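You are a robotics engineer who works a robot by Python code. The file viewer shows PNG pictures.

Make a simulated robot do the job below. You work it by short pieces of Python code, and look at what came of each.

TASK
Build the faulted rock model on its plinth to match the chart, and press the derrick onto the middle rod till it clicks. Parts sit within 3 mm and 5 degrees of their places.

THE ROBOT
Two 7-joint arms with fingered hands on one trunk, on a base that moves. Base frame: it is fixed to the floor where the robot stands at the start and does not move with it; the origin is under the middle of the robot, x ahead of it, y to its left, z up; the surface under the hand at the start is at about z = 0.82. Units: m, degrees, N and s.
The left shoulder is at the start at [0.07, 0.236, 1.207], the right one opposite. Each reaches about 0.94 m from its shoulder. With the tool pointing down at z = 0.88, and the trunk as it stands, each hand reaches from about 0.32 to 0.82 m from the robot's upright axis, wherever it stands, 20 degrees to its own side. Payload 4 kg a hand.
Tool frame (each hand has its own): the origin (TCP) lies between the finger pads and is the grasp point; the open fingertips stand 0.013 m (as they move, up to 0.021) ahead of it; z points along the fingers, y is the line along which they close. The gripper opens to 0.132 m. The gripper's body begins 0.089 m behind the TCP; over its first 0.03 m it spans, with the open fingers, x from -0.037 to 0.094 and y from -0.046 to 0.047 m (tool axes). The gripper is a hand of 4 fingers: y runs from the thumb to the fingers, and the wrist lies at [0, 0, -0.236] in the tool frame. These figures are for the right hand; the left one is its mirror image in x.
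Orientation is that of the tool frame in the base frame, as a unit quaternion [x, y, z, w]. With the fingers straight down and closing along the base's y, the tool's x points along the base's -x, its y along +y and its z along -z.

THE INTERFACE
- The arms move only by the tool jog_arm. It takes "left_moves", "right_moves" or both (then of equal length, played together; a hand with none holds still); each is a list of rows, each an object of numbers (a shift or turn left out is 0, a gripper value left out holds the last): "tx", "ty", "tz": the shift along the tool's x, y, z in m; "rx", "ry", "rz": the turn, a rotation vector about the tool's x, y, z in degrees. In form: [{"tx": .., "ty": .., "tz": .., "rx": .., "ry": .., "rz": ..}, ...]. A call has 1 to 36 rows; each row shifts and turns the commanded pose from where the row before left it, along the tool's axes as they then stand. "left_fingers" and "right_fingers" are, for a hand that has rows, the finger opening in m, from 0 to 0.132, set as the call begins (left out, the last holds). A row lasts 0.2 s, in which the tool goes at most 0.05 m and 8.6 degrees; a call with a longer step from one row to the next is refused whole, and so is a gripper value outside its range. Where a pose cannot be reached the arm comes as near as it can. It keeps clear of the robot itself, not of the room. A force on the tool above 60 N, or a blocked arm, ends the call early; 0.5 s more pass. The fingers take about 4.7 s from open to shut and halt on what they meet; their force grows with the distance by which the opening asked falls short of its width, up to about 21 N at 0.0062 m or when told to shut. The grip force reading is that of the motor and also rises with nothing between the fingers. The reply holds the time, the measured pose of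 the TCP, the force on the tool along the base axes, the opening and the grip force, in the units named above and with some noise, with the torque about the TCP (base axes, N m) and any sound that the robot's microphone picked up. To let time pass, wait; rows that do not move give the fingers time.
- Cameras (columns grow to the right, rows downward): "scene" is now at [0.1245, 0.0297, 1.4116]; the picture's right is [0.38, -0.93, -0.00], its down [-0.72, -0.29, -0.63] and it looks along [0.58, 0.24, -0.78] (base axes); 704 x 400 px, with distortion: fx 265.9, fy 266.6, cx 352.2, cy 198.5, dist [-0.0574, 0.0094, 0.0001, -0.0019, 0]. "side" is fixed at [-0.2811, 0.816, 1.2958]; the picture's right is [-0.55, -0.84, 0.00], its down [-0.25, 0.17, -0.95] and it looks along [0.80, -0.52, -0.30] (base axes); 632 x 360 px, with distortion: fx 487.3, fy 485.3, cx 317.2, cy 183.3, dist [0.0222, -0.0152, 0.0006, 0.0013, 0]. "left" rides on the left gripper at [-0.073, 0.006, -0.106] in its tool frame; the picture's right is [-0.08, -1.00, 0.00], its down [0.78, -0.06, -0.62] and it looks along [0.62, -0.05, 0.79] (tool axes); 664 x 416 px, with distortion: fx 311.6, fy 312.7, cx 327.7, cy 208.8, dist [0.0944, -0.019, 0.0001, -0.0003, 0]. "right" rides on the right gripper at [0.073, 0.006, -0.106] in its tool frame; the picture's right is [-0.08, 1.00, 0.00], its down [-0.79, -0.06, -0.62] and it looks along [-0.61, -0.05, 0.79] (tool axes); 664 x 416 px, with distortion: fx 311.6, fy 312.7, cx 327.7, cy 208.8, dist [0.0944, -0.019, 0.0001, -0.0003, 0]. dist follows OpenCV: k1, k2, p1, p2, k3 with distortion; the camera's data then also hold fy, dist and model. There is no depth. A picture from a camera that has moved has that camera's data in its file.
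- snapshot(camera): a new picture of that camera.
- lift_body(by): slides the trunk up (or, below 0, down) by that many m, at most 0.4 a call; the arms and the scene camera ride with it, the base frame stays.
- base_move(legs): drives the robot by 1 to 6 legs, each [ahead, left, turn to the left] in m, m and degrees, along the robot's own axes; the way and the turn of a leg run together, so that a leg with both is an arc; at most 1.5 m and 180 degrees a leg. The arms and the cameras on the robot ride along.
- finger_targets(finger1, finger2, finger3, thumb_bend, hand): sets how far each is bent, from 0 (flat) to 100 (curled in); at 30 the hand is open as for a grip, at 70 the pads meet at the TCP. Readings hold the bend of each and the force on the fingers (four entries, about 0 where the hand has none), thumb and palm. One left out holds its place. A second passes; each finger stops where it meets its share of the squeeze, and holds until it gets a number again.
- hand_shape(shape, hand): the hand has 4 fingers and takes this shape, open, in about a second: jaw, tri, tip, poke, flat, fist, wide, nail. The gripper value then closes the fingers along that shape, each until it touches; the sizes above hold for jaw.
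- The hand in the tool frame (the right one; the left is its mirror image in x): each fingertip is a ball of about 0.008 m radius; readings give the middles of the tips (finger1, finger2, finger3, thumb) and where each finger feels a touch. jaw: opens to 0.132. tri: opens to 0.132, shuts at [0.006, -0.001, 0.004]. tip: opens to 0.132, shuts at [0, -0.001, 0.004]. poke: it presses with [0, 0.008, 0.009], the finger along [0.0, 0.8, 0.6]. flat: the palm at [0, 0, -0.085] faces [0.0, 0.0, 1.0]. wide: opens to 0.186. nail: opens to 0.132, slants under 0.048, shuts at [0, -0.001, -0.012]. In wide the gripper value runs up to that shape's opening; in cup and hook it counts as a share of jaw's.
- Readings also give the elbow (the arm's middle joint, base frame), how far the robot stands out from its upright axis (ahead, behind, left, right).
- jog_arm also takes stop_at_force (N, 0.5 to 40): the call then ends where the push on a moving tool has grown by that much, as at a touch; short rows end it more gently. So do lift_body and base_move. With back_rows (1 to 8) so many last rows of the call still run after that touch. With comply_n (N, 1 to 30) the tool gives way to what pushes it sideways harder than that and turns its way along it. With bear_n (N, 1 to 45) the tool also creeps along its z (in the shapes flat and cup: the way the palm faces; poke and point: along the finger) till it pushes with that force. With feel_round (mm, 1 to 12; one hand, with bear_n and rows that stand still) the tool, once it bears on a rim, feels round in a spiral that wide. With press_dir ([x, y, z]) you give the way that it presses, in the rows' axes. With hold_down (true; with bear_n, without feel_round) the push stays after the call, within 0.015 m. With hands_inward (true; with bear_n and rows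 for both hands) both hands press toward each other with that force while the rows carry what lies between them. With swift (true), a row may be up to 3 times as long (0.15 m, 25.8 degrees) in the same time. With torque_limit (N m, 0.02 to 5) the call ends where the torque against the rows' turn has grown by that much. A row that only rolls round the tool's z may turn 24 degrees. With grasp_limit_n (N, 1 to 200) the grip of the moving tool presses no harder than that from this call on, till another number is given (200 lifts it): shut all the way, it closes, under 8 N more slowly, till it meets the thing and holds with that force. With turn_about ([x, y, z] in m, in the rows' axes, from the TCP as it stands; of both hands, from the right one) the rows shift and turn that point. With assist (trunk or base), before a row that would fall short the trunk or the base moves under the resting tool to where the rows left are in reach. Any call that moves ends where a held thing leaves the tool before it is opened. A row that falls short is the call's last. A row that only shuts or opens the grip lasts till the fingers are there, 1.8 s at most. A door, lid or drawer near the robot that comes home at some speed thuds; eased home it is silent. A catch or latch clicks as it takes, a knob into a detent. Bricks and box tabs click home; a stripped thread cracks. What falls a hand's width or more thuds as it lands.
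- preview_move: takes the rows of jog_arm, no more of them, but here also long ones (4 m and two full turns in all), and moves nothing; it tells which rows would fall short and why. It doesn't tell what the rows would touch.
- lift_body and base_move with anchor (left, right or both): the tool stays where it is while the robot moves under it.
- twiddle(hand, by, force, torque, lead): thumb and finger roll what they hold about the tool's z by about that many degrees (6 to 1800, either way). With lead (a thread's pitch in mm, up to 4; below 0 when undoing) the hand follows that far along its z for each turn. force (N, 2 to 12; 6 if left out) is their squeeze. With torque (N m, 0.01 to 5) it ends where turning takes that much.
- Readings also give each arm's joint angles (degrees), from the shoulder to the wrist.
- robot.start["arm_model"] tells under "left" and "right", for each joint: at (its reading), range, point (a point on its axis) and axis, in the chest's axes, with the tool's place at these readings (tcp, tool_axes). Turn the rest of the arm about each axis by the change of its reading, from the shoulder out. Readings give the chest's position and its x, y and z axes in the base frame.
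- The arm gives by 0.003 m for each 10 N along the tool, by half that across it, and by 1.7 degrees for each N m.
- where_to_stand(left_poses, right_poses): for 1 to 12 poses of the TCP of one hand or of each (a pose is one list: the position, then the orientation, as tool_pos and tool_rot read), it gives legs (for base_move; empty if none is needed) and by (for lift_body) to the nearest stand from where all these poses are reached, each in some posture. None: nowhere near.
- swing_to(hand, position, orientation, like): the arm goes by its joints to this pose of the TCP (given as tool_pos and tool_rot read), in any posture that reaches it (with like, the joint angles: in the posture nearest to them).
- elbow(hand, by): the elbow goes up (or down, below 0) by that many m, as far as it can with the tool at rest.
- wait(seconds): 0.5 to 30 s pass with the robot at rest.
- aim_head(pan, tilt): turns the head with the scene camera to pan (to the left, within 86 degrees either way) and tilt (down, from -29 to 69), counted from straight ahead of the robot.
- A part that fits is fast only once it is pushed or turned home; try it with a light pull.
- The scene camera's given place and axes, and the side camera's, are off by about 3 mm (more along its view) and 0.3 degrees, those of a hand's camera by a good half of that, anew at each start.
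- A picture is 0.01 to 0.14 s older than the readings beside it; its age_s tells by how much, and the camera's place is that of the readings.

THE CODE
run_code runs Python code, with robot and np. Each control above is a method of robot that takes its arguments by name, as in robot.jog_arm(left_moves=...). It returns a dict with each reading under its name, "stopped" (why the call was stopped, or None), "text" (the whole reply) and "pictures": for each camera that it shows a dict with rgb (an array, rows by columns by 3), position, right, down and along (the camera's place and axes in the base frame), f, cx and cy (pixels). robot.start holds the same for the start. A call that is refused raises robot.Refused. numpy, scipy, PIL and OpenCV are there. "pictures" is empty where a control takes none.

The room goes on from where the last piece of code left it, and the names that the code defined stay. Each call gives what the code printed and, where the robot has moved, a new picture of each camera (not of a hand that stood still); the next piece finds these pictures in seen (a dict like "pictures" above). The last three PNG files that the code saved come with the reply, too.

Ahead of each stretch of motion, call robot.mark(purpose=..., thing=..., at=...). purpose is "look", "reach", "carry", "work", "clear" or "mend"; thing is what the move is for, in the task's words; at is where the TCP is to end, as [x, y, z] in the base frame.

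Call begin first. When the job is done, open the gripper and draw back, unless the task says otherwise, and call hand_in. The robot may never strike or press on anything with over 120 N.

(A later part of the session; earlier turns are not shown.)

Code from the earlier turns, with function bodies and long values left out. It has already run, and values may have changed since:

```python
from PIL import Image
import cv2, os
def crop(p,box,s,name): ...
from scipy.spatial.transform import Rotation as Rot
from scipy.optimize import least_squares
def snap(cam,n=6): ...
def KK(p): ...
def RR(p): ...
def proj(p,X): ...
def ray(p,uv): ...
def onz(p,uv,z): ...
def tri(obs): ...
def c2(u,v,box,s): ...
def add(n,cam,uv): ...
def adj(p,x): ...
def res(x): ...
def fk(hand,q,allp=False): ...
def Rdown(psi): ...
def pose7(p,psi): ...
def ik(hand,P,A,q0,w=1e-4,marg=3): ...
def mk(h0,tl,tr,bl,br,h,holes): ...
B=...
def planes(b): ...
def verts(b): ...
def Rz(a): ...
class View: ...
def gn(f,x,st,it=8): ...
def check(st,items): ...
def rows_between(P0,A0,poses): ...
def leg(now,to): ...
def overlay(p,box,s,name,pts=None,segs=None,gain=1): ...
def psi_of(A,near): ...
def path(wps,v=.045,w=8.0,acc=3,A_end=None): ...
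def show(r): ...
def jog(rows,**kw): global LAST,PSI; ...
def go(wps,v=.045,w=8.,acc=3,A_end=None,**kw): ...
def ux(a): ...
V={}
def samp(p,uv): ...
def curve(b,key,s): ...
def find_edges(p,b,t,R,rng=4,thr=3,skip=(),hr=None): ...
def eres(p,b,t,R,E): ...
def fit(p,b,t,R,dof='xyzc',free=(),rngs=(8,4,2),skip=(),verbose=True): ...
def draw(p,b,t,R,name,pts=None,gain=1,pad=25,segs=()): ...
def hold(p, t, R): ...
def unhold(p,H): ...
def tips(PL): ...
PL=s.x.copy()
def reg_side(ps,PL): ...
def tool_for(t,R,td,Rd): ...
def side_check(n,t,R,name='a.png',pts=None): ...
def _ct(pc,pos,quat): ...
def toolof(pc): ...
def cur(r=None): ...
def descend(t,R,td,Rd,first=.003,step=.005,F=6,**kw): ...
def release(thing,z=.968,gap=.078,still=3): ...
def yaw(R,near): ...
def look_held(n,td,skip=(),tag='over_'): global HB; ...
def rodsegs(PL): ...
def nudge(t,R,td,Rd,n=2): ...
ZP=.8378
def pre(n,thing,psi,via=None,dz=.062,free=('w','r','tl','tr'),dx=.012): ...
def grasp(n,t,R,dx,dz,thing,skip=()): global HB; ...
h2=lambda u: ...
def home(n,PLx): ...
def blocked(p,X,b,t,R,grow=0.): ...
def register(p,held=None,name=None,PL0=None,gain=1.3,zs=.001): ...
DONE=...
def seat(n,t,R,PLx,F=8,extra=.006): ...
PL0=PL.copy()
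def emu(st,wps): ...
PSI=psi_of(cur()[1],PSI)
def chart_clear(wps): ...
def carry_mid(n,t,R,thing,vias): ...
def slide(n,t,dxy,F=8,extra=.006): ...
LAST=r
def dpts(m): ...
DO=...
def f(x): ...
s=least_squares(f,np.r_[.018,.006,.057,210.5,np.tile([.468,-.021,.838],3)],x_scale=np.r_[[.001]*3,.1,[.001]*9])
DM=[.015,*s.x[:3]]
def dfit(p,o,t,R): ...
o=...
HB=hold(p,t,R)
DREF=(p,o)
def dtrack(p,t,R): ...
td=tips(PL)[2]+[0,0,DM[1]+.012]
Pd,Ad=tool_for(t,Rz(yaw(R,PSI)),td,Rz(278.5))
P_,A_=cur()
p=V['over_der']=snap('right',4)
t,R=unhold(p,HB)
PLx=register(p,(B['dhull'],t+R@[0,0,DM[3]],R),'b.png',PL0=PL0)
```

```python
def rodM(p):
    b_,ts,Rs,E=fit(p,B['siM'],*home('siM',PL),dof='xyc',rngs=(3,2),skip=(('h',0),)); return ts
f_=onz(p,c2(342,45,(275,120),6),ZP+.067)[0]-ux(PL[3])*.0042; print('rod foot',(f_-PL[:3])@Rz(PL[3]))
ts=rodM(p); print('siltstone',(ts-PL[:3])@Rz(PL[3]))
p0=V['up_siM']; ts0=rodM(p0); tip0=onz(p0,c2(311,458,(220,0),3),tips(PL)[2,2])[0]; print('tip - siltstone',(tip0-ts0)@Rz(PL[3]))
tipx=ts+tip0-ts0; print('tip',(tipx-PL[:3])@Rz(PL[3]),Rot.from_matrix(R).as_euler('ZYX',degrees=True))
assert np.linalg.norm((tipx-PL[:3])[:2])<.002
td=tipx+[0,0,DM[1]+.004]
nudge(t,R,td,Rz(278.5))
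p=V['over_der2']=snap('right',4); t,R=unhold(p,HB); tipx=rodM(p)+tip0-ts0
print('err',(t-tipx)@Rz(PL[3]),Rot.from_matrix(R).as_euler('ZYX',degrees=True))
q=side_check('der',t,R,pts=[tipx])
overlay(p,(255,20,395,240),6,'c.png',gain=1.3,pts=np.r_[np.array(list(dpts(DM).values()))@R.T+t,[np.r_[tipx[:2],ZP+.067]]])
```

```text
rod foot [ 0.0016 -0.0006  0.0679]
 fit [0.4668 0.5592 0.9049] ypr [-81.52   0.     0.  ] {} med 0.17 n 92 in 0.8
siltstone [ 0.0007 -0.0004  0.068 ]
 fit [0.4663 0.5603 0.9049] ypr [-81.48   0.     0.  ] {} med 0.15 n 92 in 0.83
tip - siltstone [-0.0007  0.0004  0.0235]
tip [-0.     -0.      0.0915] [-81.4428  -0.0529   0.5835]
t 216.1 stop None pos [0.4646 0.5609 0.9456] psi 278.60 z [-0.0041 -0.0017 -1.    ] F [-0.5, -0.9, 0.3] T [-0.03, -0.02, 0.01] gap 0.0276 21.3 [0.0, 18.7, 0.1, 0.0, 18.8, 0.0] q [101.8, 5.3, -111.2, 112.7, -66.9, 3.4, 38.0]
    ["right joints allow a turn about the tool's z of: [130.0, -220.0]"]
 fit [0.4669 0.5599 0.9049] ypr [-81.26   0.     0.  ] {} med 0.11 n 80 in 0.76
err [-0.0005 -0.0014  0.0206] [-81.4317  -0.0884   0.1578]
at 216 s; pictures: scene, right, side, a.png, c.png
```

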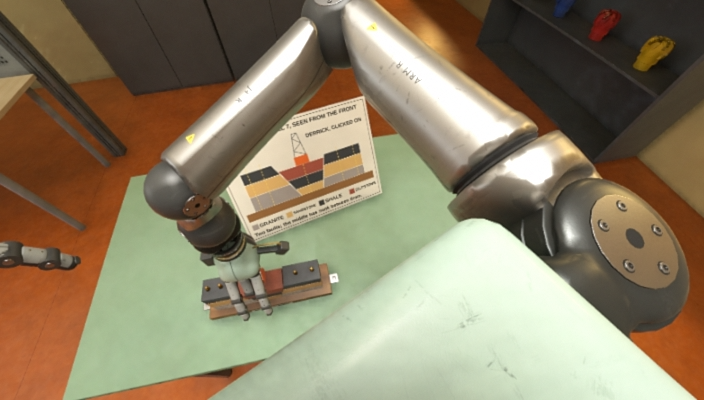

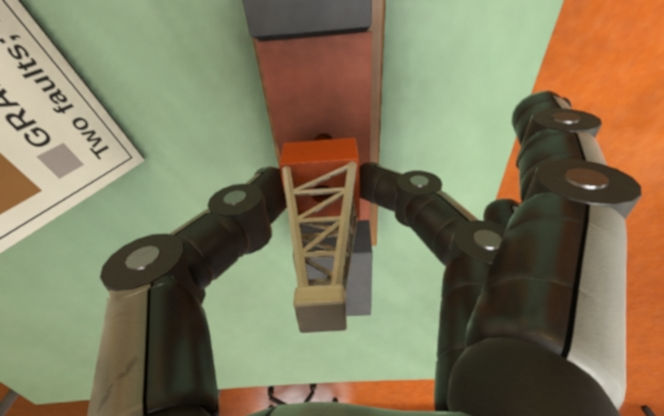

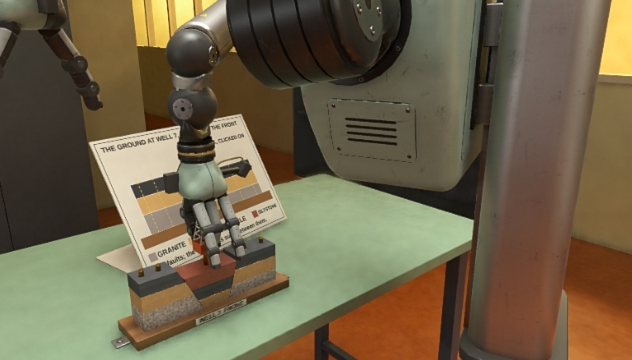

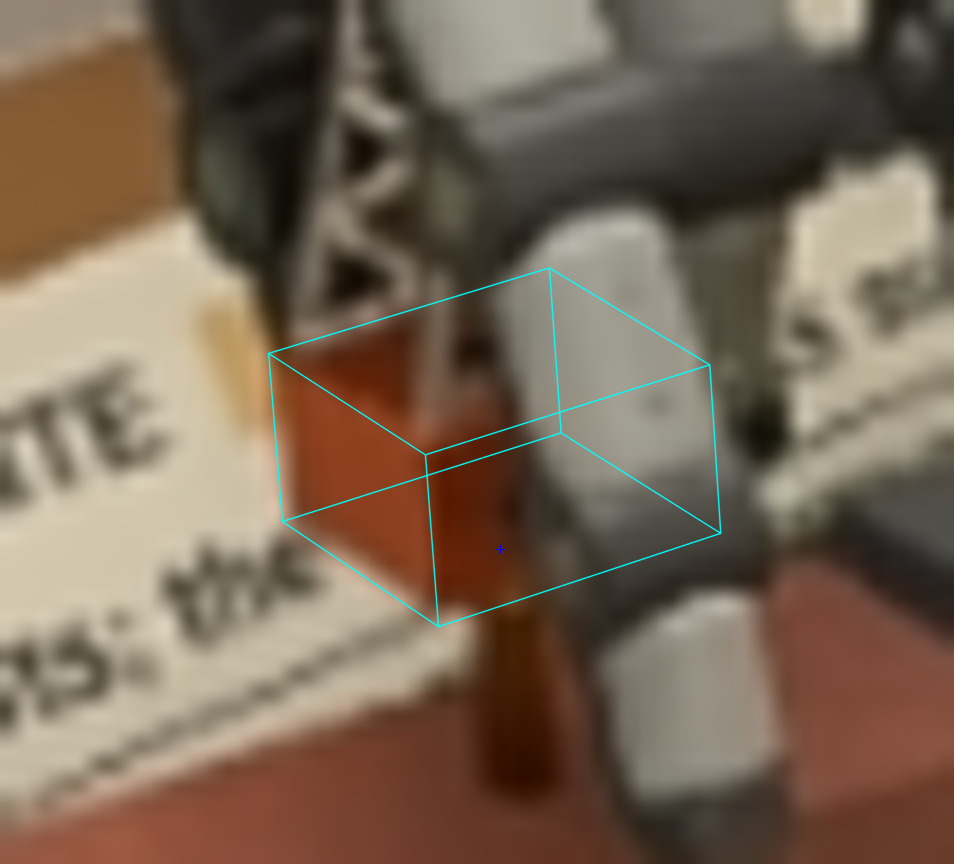

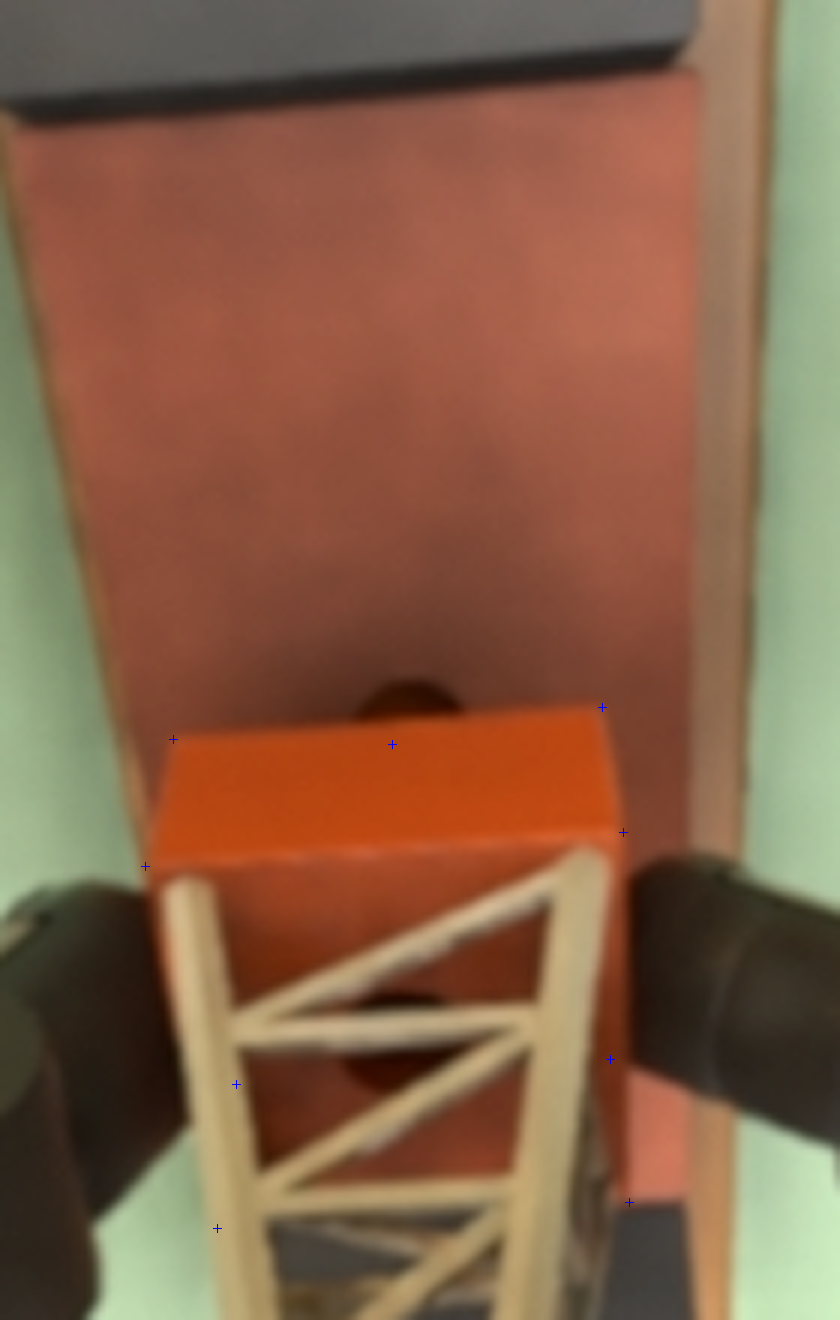

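```python
P0,A0=cur(); Pa=P0+Rz(PL[3])@[.0006,.0004,-.001]
jog(rows_between(P0,A0,[(Pa,A0)]+[(Pa-[0,0,.0025*i],A0) for i in range(1,13)]),stop_at_force=6)
print(LAST.get('right_touch'))
p=V['on_der']=snap('right',4); t,R=unhold(p,HB); print('gap under foot',t[2]-DM[1]-(ZP+.067))
q=side_check('der',t,R,pts=[tipx])
overlay(p,(265,100,385,350),5,'c.png',gain=1.3,pts=np.array(list(dpts(DM).values()))@R.T+t)
```

```text
t 219.5 stop stopped in row 13 (right hand): the force on the tool changed by as much as was asked; the commanded pose now lies on the row's line, as far along as the tool got pos [0.4653 0.5596 0.9197] psi 278.60 z [-0.0067 -0.0048 -1.    ] F [0.7, -0.2, 0.4] T [0.03, 0.02, -0.02] gap 0.0276 20.9 [0.0, 18.8, 0.0, 0.0, 19.0, 0.1] q [98.8, 4.6, -113.4, 110.8, -65.6, 0.6, 36.6]
    ["right joints allow a turn about the tool's z of: [140.0, -220.0]", 'heard: snap', "stopped in row 13 (right hand): the force on the tool changed by as much as was asked; the commanded pose now lies on the row's line, as far along as the tool got"]
[None, [-0.0004, 0.0144, 0.0038], None, [0.0002, -0.0156, 0.0028]]
gap under foot -5.307802286003138e-05
at 219 s; pictures: scene, right, side, a.png, c.png
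```

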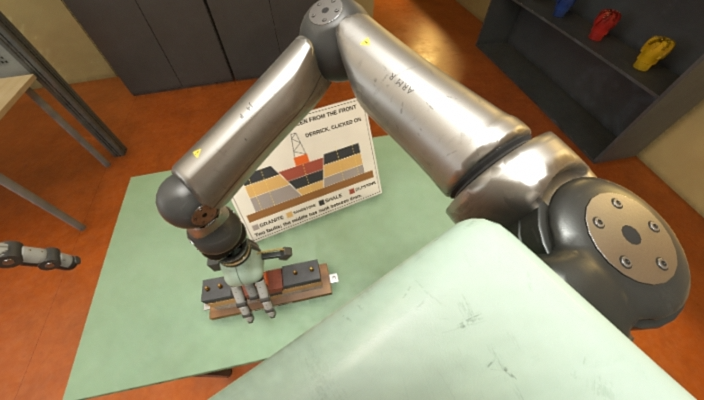

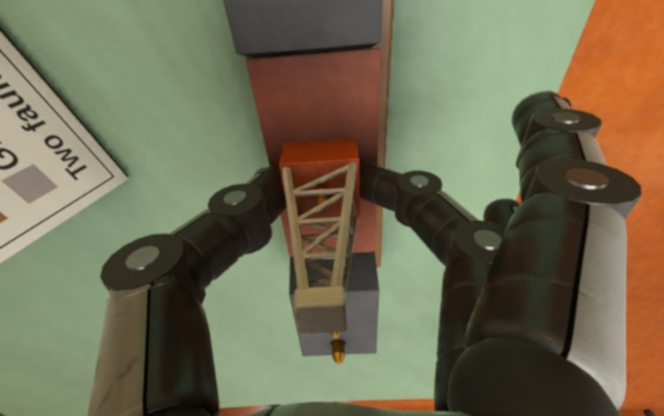

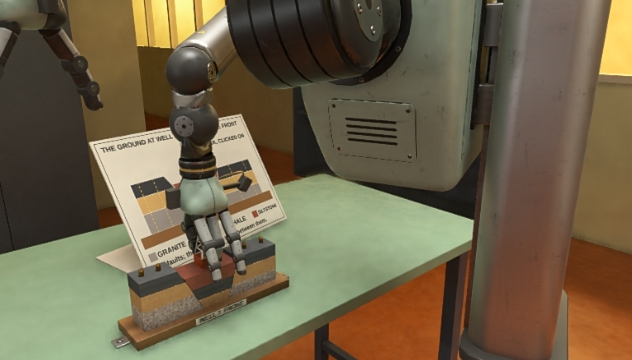

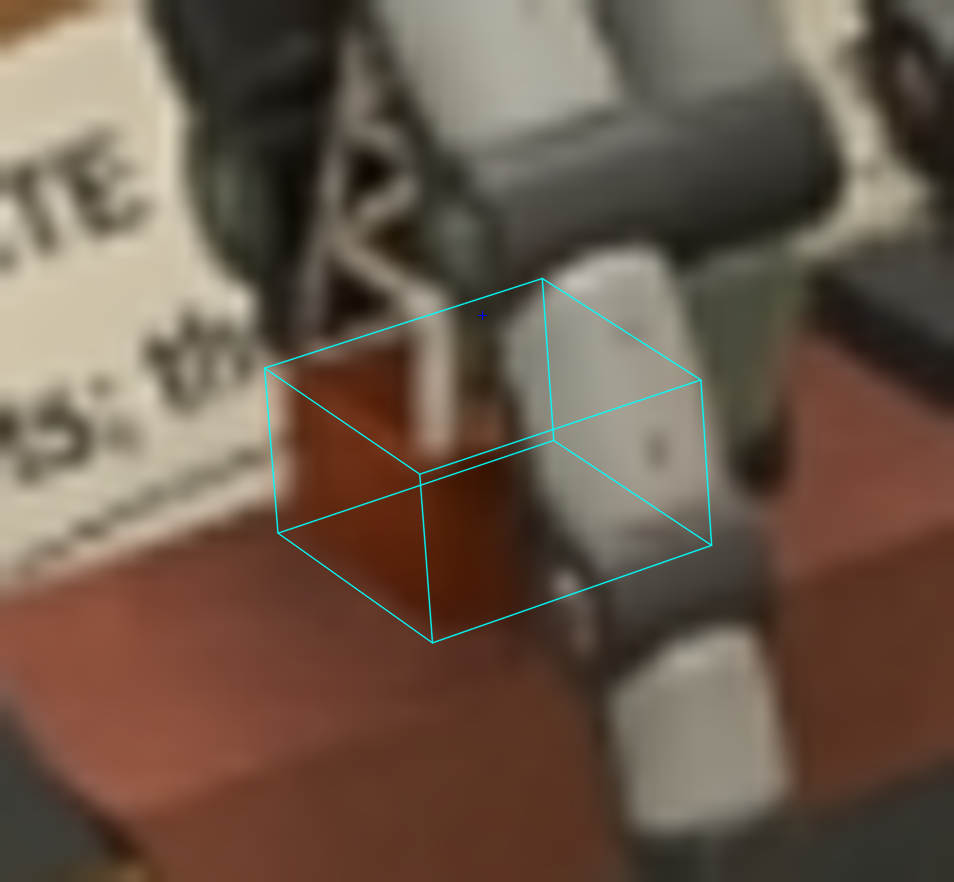

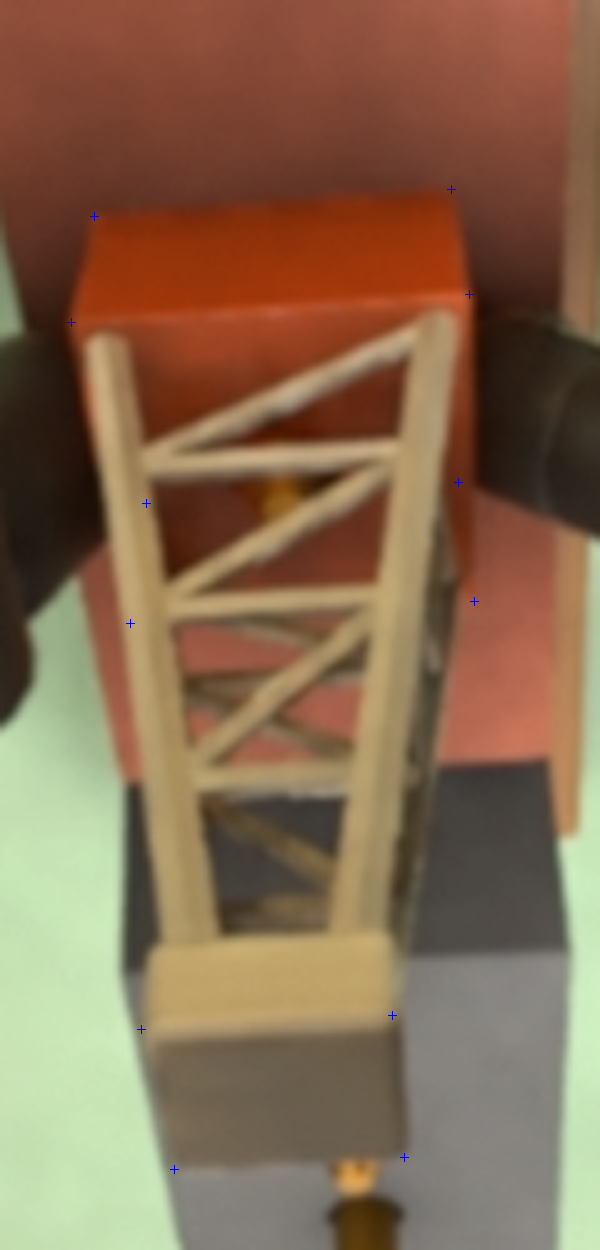

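```python
P0,A0=cur()
robot.mark(purpose='work',thing='derrick',at=(P0+[0,0,.001]).tolist())
jog([dict(tz=-.0004)]*9,stop_at_force=2.5)
print(cur()[0]-P0)
```

```text
t 220.3 stop stopped in row 2 (right hand): the force on the tool changed by as much as was asked; the commanded pose now lies on the row's line, as far along as the tool got pos [0.4654 0.5594 0.9196] psi 278.60 z [-0.0069 -0.0019 -1.    ] F [0.0, 1.6, 2.0] T [0.01, -0.03, -0.02] gap 0.0276 20.9 [0.1, 19.0, 0.0, 0.0, 19.3, 0.0] q [98.8, 4.7, -113.4, 111.0, -65.6, 0.5, 36.7]
    ["right joints allow a turn about the tool's z of: [140.0, -220.0]", "stopped in row 2 (right hand): the force on the tool changed by as much as was asked; the commanded pose now lies on the row's line, as far along as the tool got"]
[-0.     -0.0002 -0.    ]
at 220 s; pictures: scene, side
```

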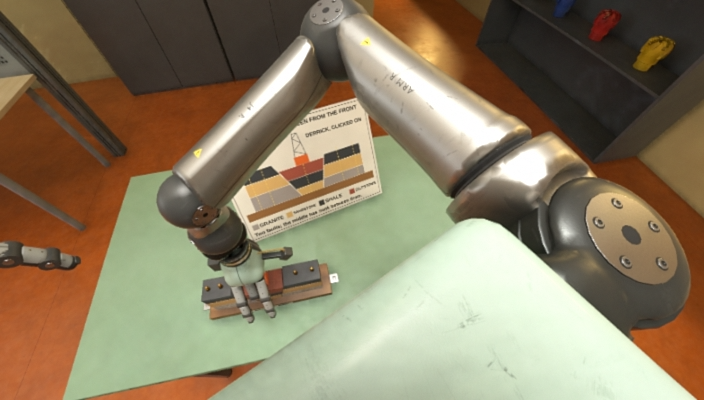

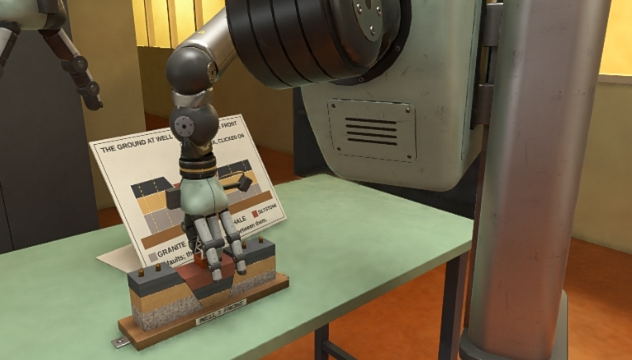

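```python
jog([dict(tz=-.0008)]*2+[{}]*4)
print(cur()[0]-P0,LAST.get('right_mean force'),LAST.get('right_touch'))
p=V['pull_der']=snap('right',4)
Image.fromarray(np.hstack([cv2.resize(V[k_]['rgb'][30:370,235:400],None,fx=4,fy=4,interpolation=cv2.INTER_CUBIC) for k_ in ['on_der','pull_der']])).save('a.png')
```

```text
t 221.6 stop None pos [0.4652 0.5593 0.9198] psi 278.60 z [-0.0056 -0.0004 -1.    ] F [1.8, 3.0, -0.6] T [0.02, -0.01, 0.02] gap 0.0271 21.1 [0.0, 18.1, 0.0, 0.0, 19.8, 0.1] q [98.8, 4.7, -113.3, 111.1, -65.6, 0.4, 36.8]
    ["right joints allow a turn about the tool's z of: [140.0, -220.0]"]
[-0.0001 -0.0002  0.0001] [1.27, 2.45, -0.08] [None, [-0.0004, 0.0136, 0.0028], None, [0.0003, -0.0157, 0.0039]]
at 222 s; pictures: scene, side, a.png
```

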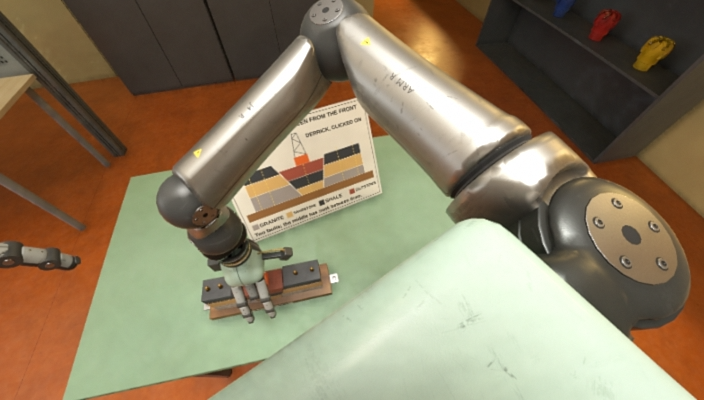

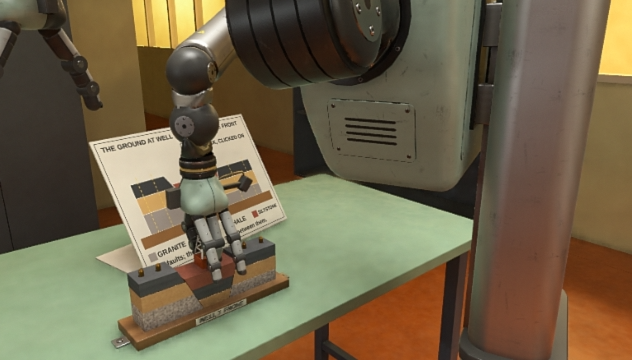

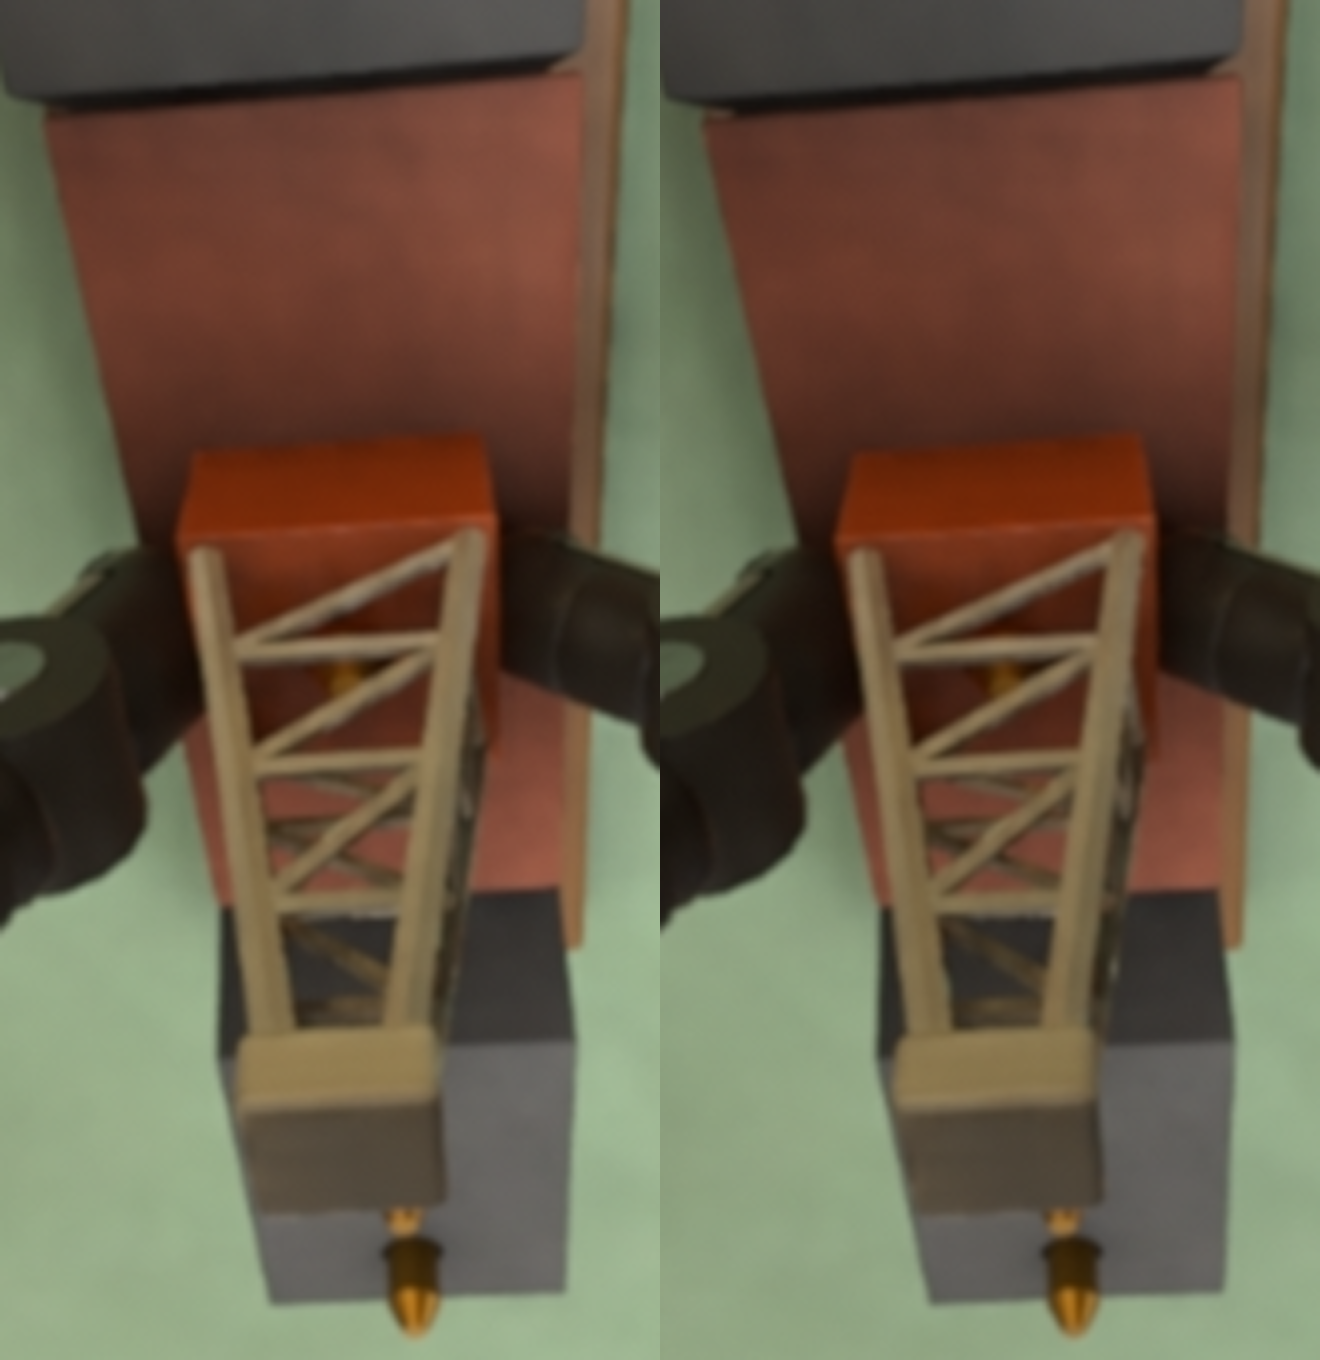

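```python
jog([dict(tz=-.00075,tx=-.0002)]*2+[{}]*4)
print(cur()[0]-P0,LAST.get('right_mean force'),LAST.get('right_touch'))
p=V['pull_der']=snap('right',4)
Image.fromarray(np.hstack([cv2.resize(V[k_]['rgb'][30:370,235:400],None,fx=4,fy=4,interpolation=cv2.INTER_CUBIC) for k_ in ['on_der','pull_der']])).save('a.png')
```

```text
t 222.9 stop None pos [0.4653 0.5593 0.9201] psi 278.60 z [-0.0085 -0.0006 -1.    ] F [0.5, 3.4, -1.7] T [0.02, 0.02, -0.01] gap 0.027 20.7 [0.1, 17.9, 0.0, 0.0, 18.5, 0.1] q [98.9, 4.8, -113.3, 111.1, -65.6, 0.5, 36.7]
    ["right joints allow a turn about the tool's z of: [140.0, -220.0]"]
[ 0.     -0.0003  0.0004] [0.0, 2.71, -2.64] [None, [0.0003, 0.014, 0.0046], None, [-0.0003, -0.0164, 0.0024]]
at 223 s; pictures: scene, side, a.png
```

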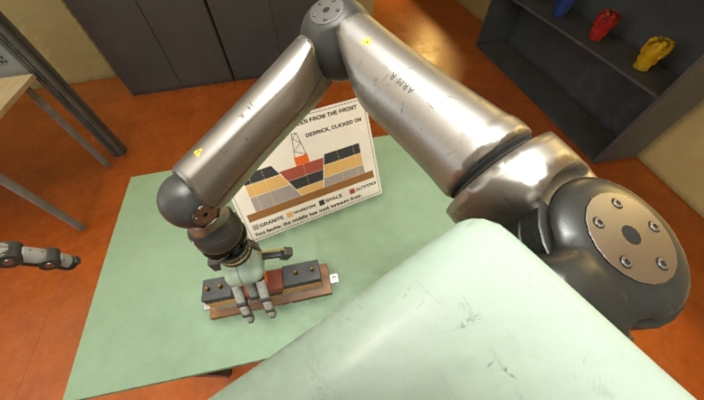

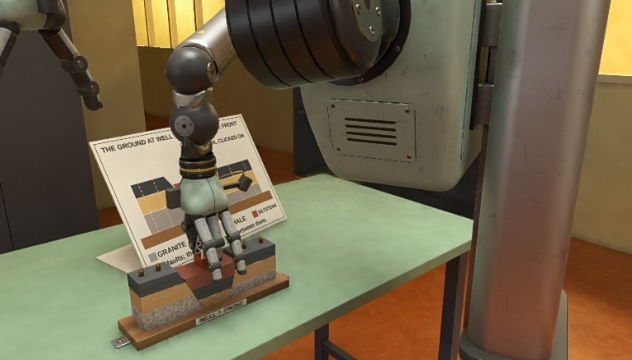

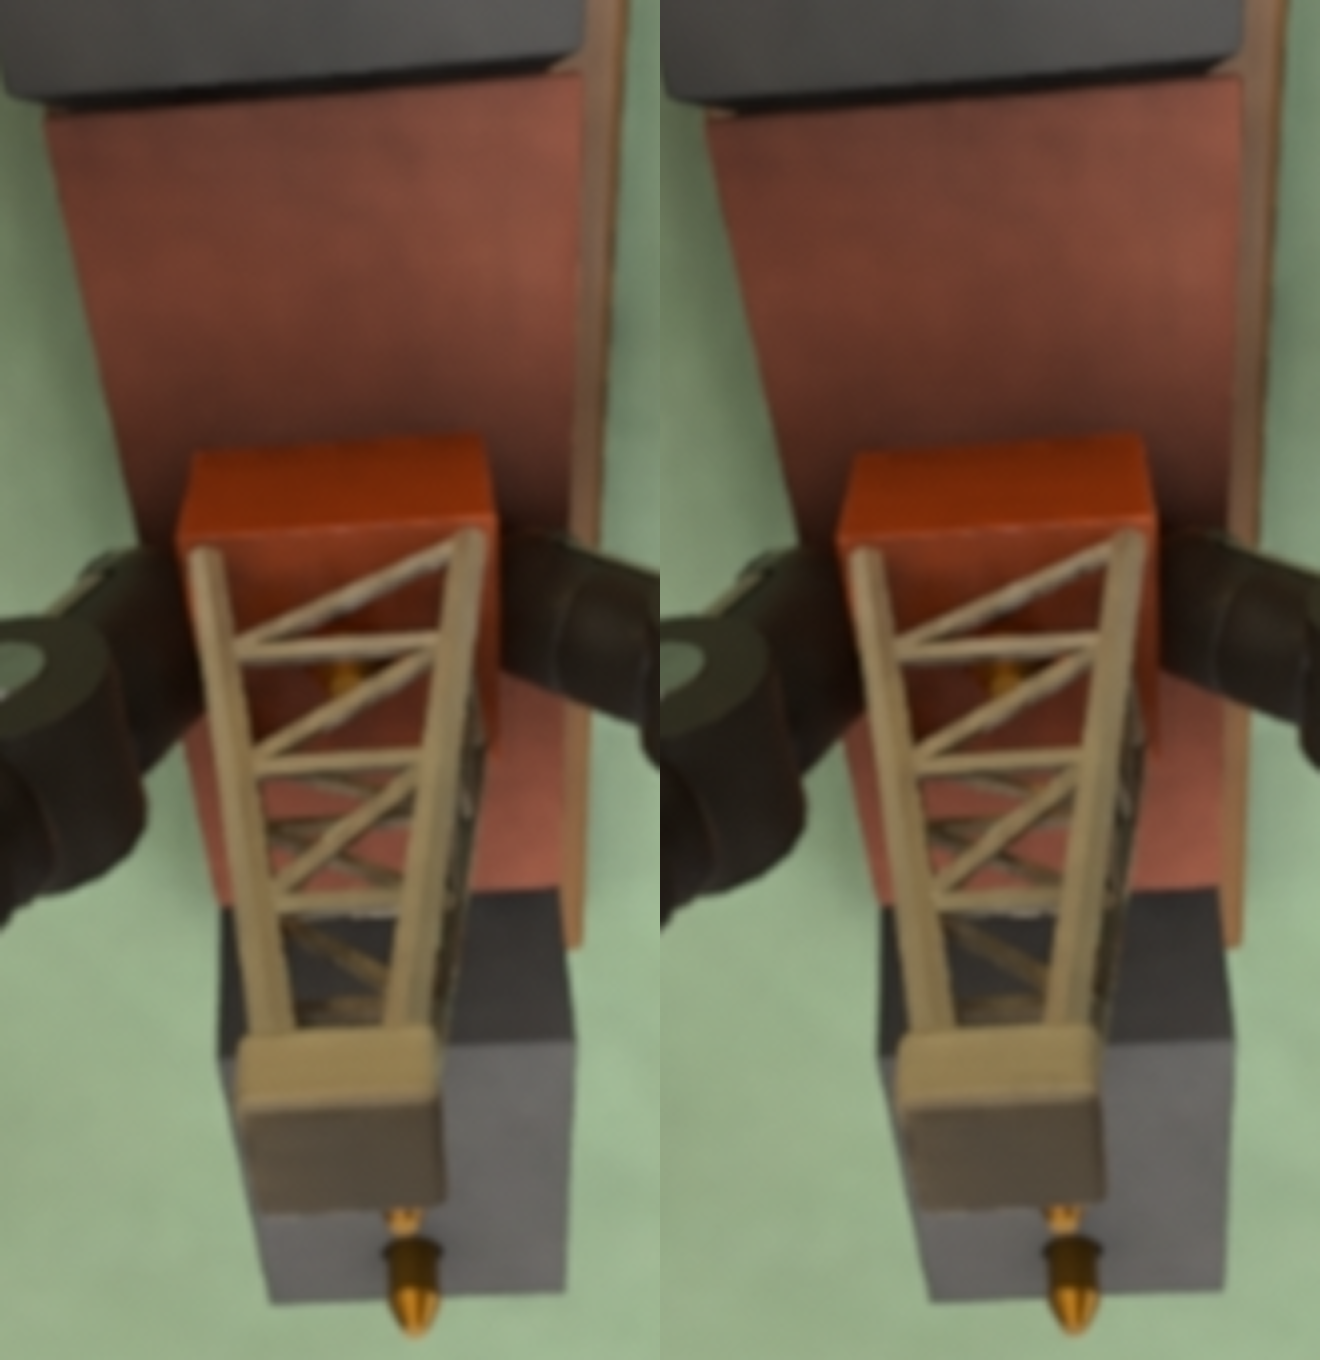

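```python
P_,A_=cur()
wps=chart_clear([(np.r_[P_[:2],1.00],PSI),(np.r_[P_[:2],1.06],PSI),([.55,.40,1.07],PSI)])
rows=[dict(tz=.001,tx=-.0005),{},{},{}]+path(wps,v=.035,acc=3)
tx=robot.preview_move(right_moves=rows)['text']; print(tx); assert tx.startswith('every')
robot.mark(purpose='clear',thing='derrick',at=[.55,.40,1.07])
jog(rows,right_fingers=.09)
ps=snap('side',10); crop(ps,(110,130,300,355),6,'a.png')
pl_=snap('left',6); crop(pl_,(385,0,645,160),5,'b.png')
q,_=reg_side(ps,PL); sg=[]
for n in DONE:
    t_,R_=home(n,PL); v=verts(B[n])@R_.T+t_; sg+=[(v[a],v[b_]) for a,b_ in [(0,1),(1,5),(5,4),(4,0)]]
v=verts(B['der'])@Rz(PL[3]).T+home('siM',PL)[0]+[0,0,DM[1]]; sg+=[(v[a],v[b_]) for a,b_ in [(0,1),(1,5),(5,4),(4,0)]]
overlay(q,(115,210,295,350),7,'c.png',segs=sg,gain=1.5)
```

```text
chart clearance 0.135
every row is in reach
right fingertips at the last pose, as now bent (base frame): [[0.474, 0.366, 1.066], [0.529, 0.397, 1.066], [0.467, 0.411, 1.066], [0.57, 0.403, 1.067]]
t 226.9 stop None pos [0.5514 0.3983 1.0713] psi 278.60 z [-0.0085 -0.0006 -1.    ] F [-0.1, 0.3, -0.1] T [-0.03, 0.0, 0.02] gap 0.0882 0.1 [0.0, 0.0, 0.0, 0.0, 0.0, 0.0] q [124.4, 38.8, -113.4, 136.3, -70.2, 17.8, 27.2]
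    ["right joints allow a turn about the tool's z of: [140.0, -200.0]"]
at 227 s; pictures: scene, right, side, a.png, b.png, c.png
```

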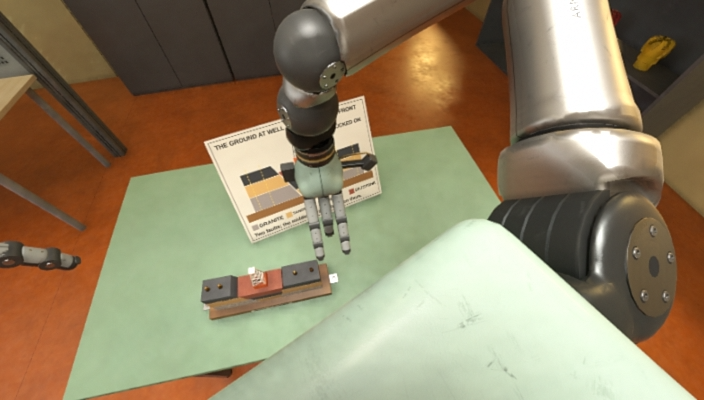

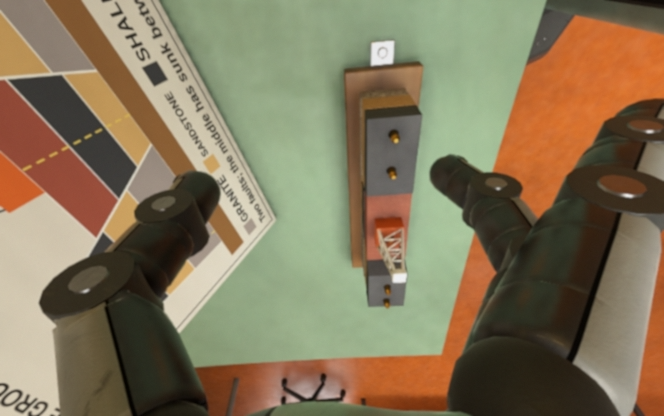

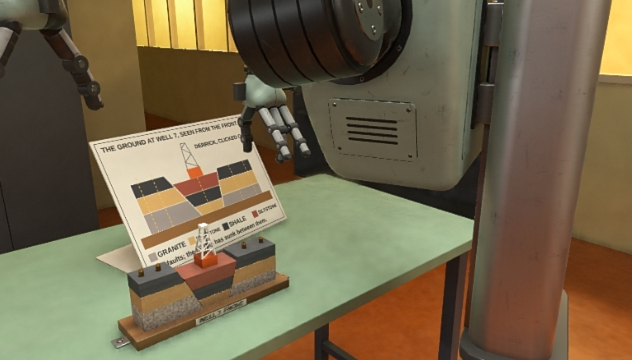

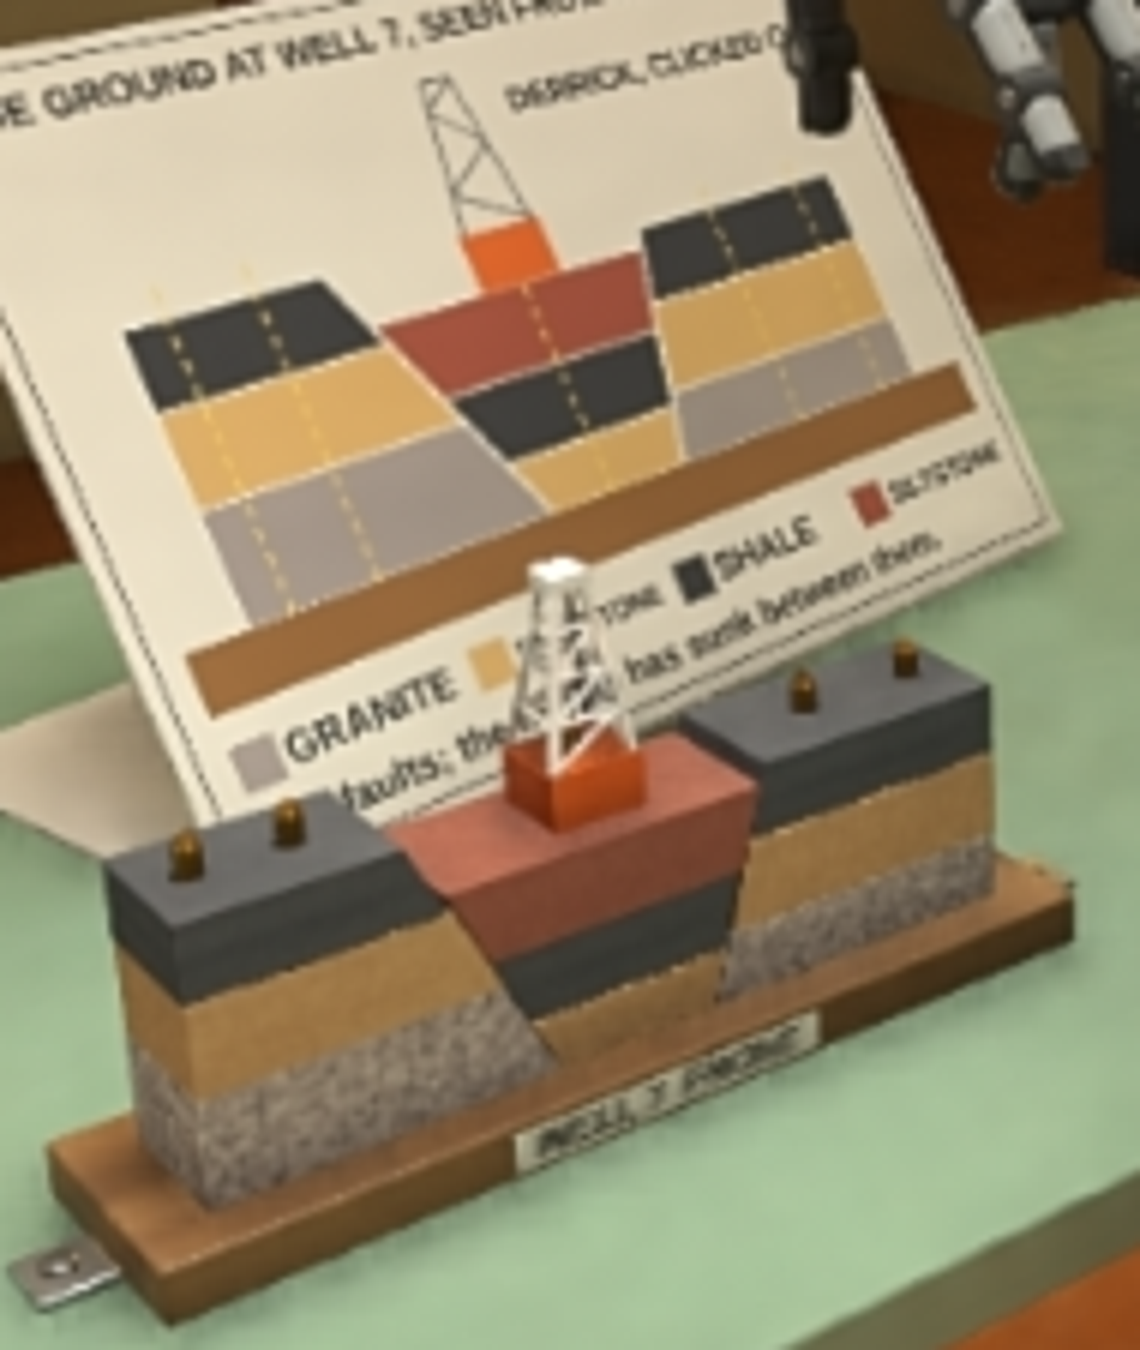

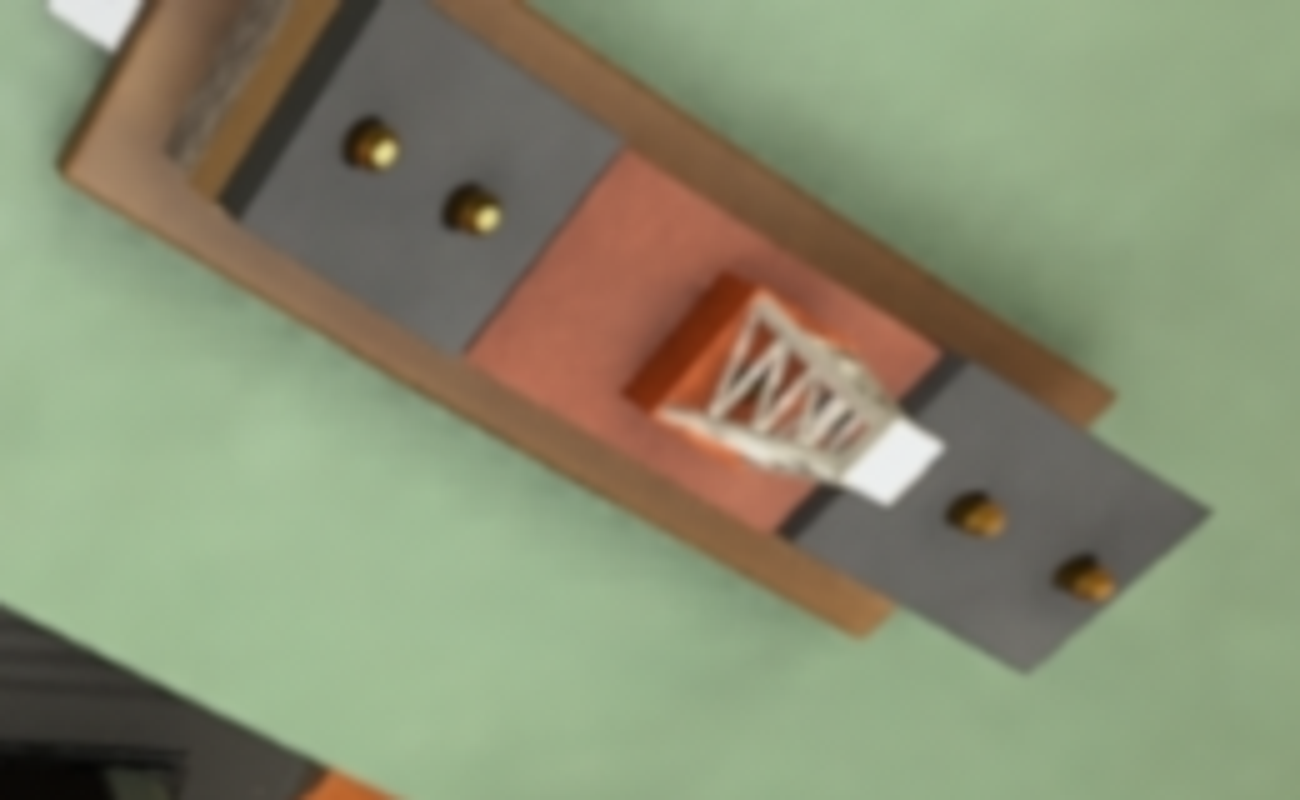

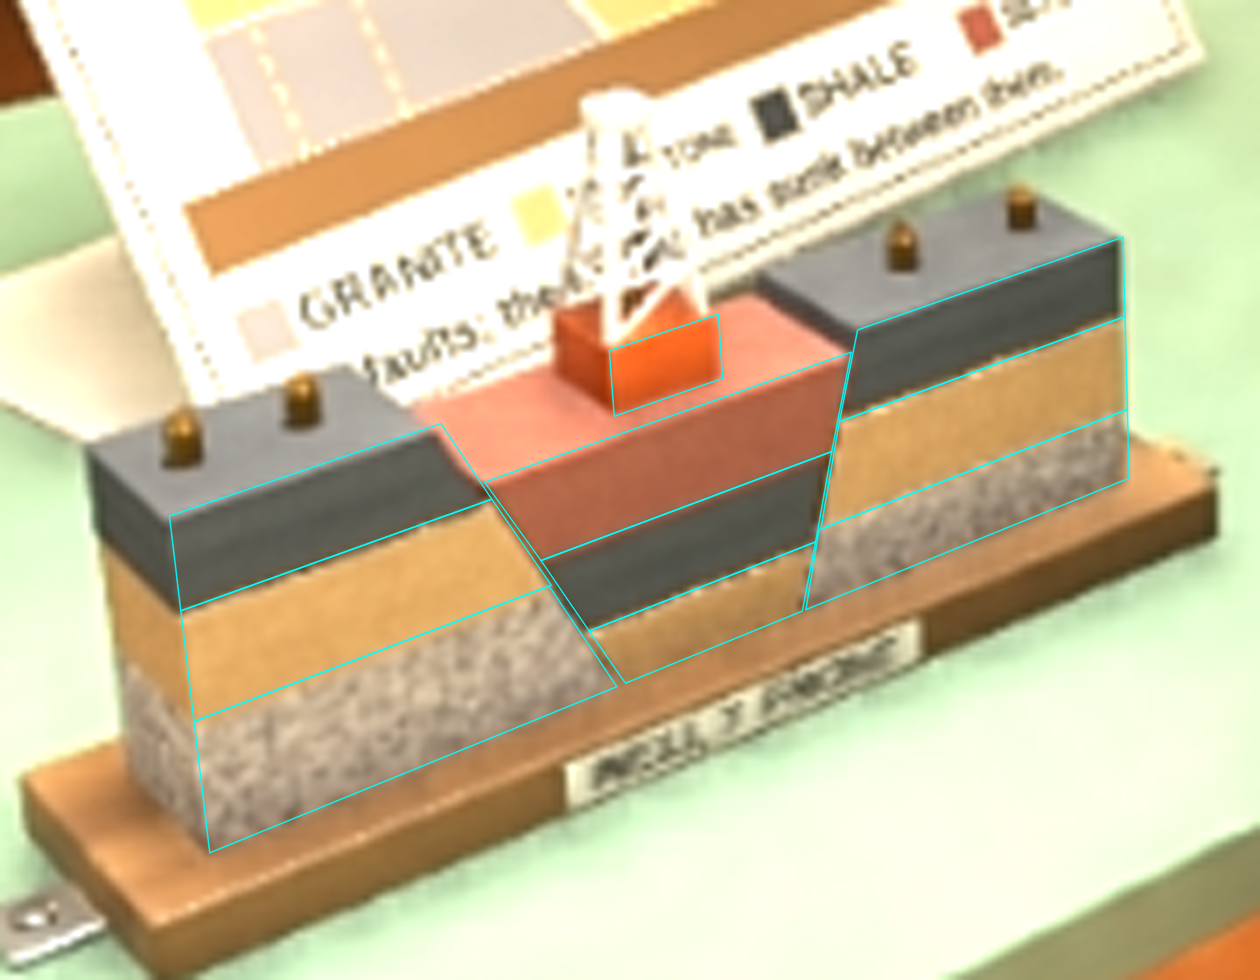

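Request:
hand_in()

```text
Handed in.
```

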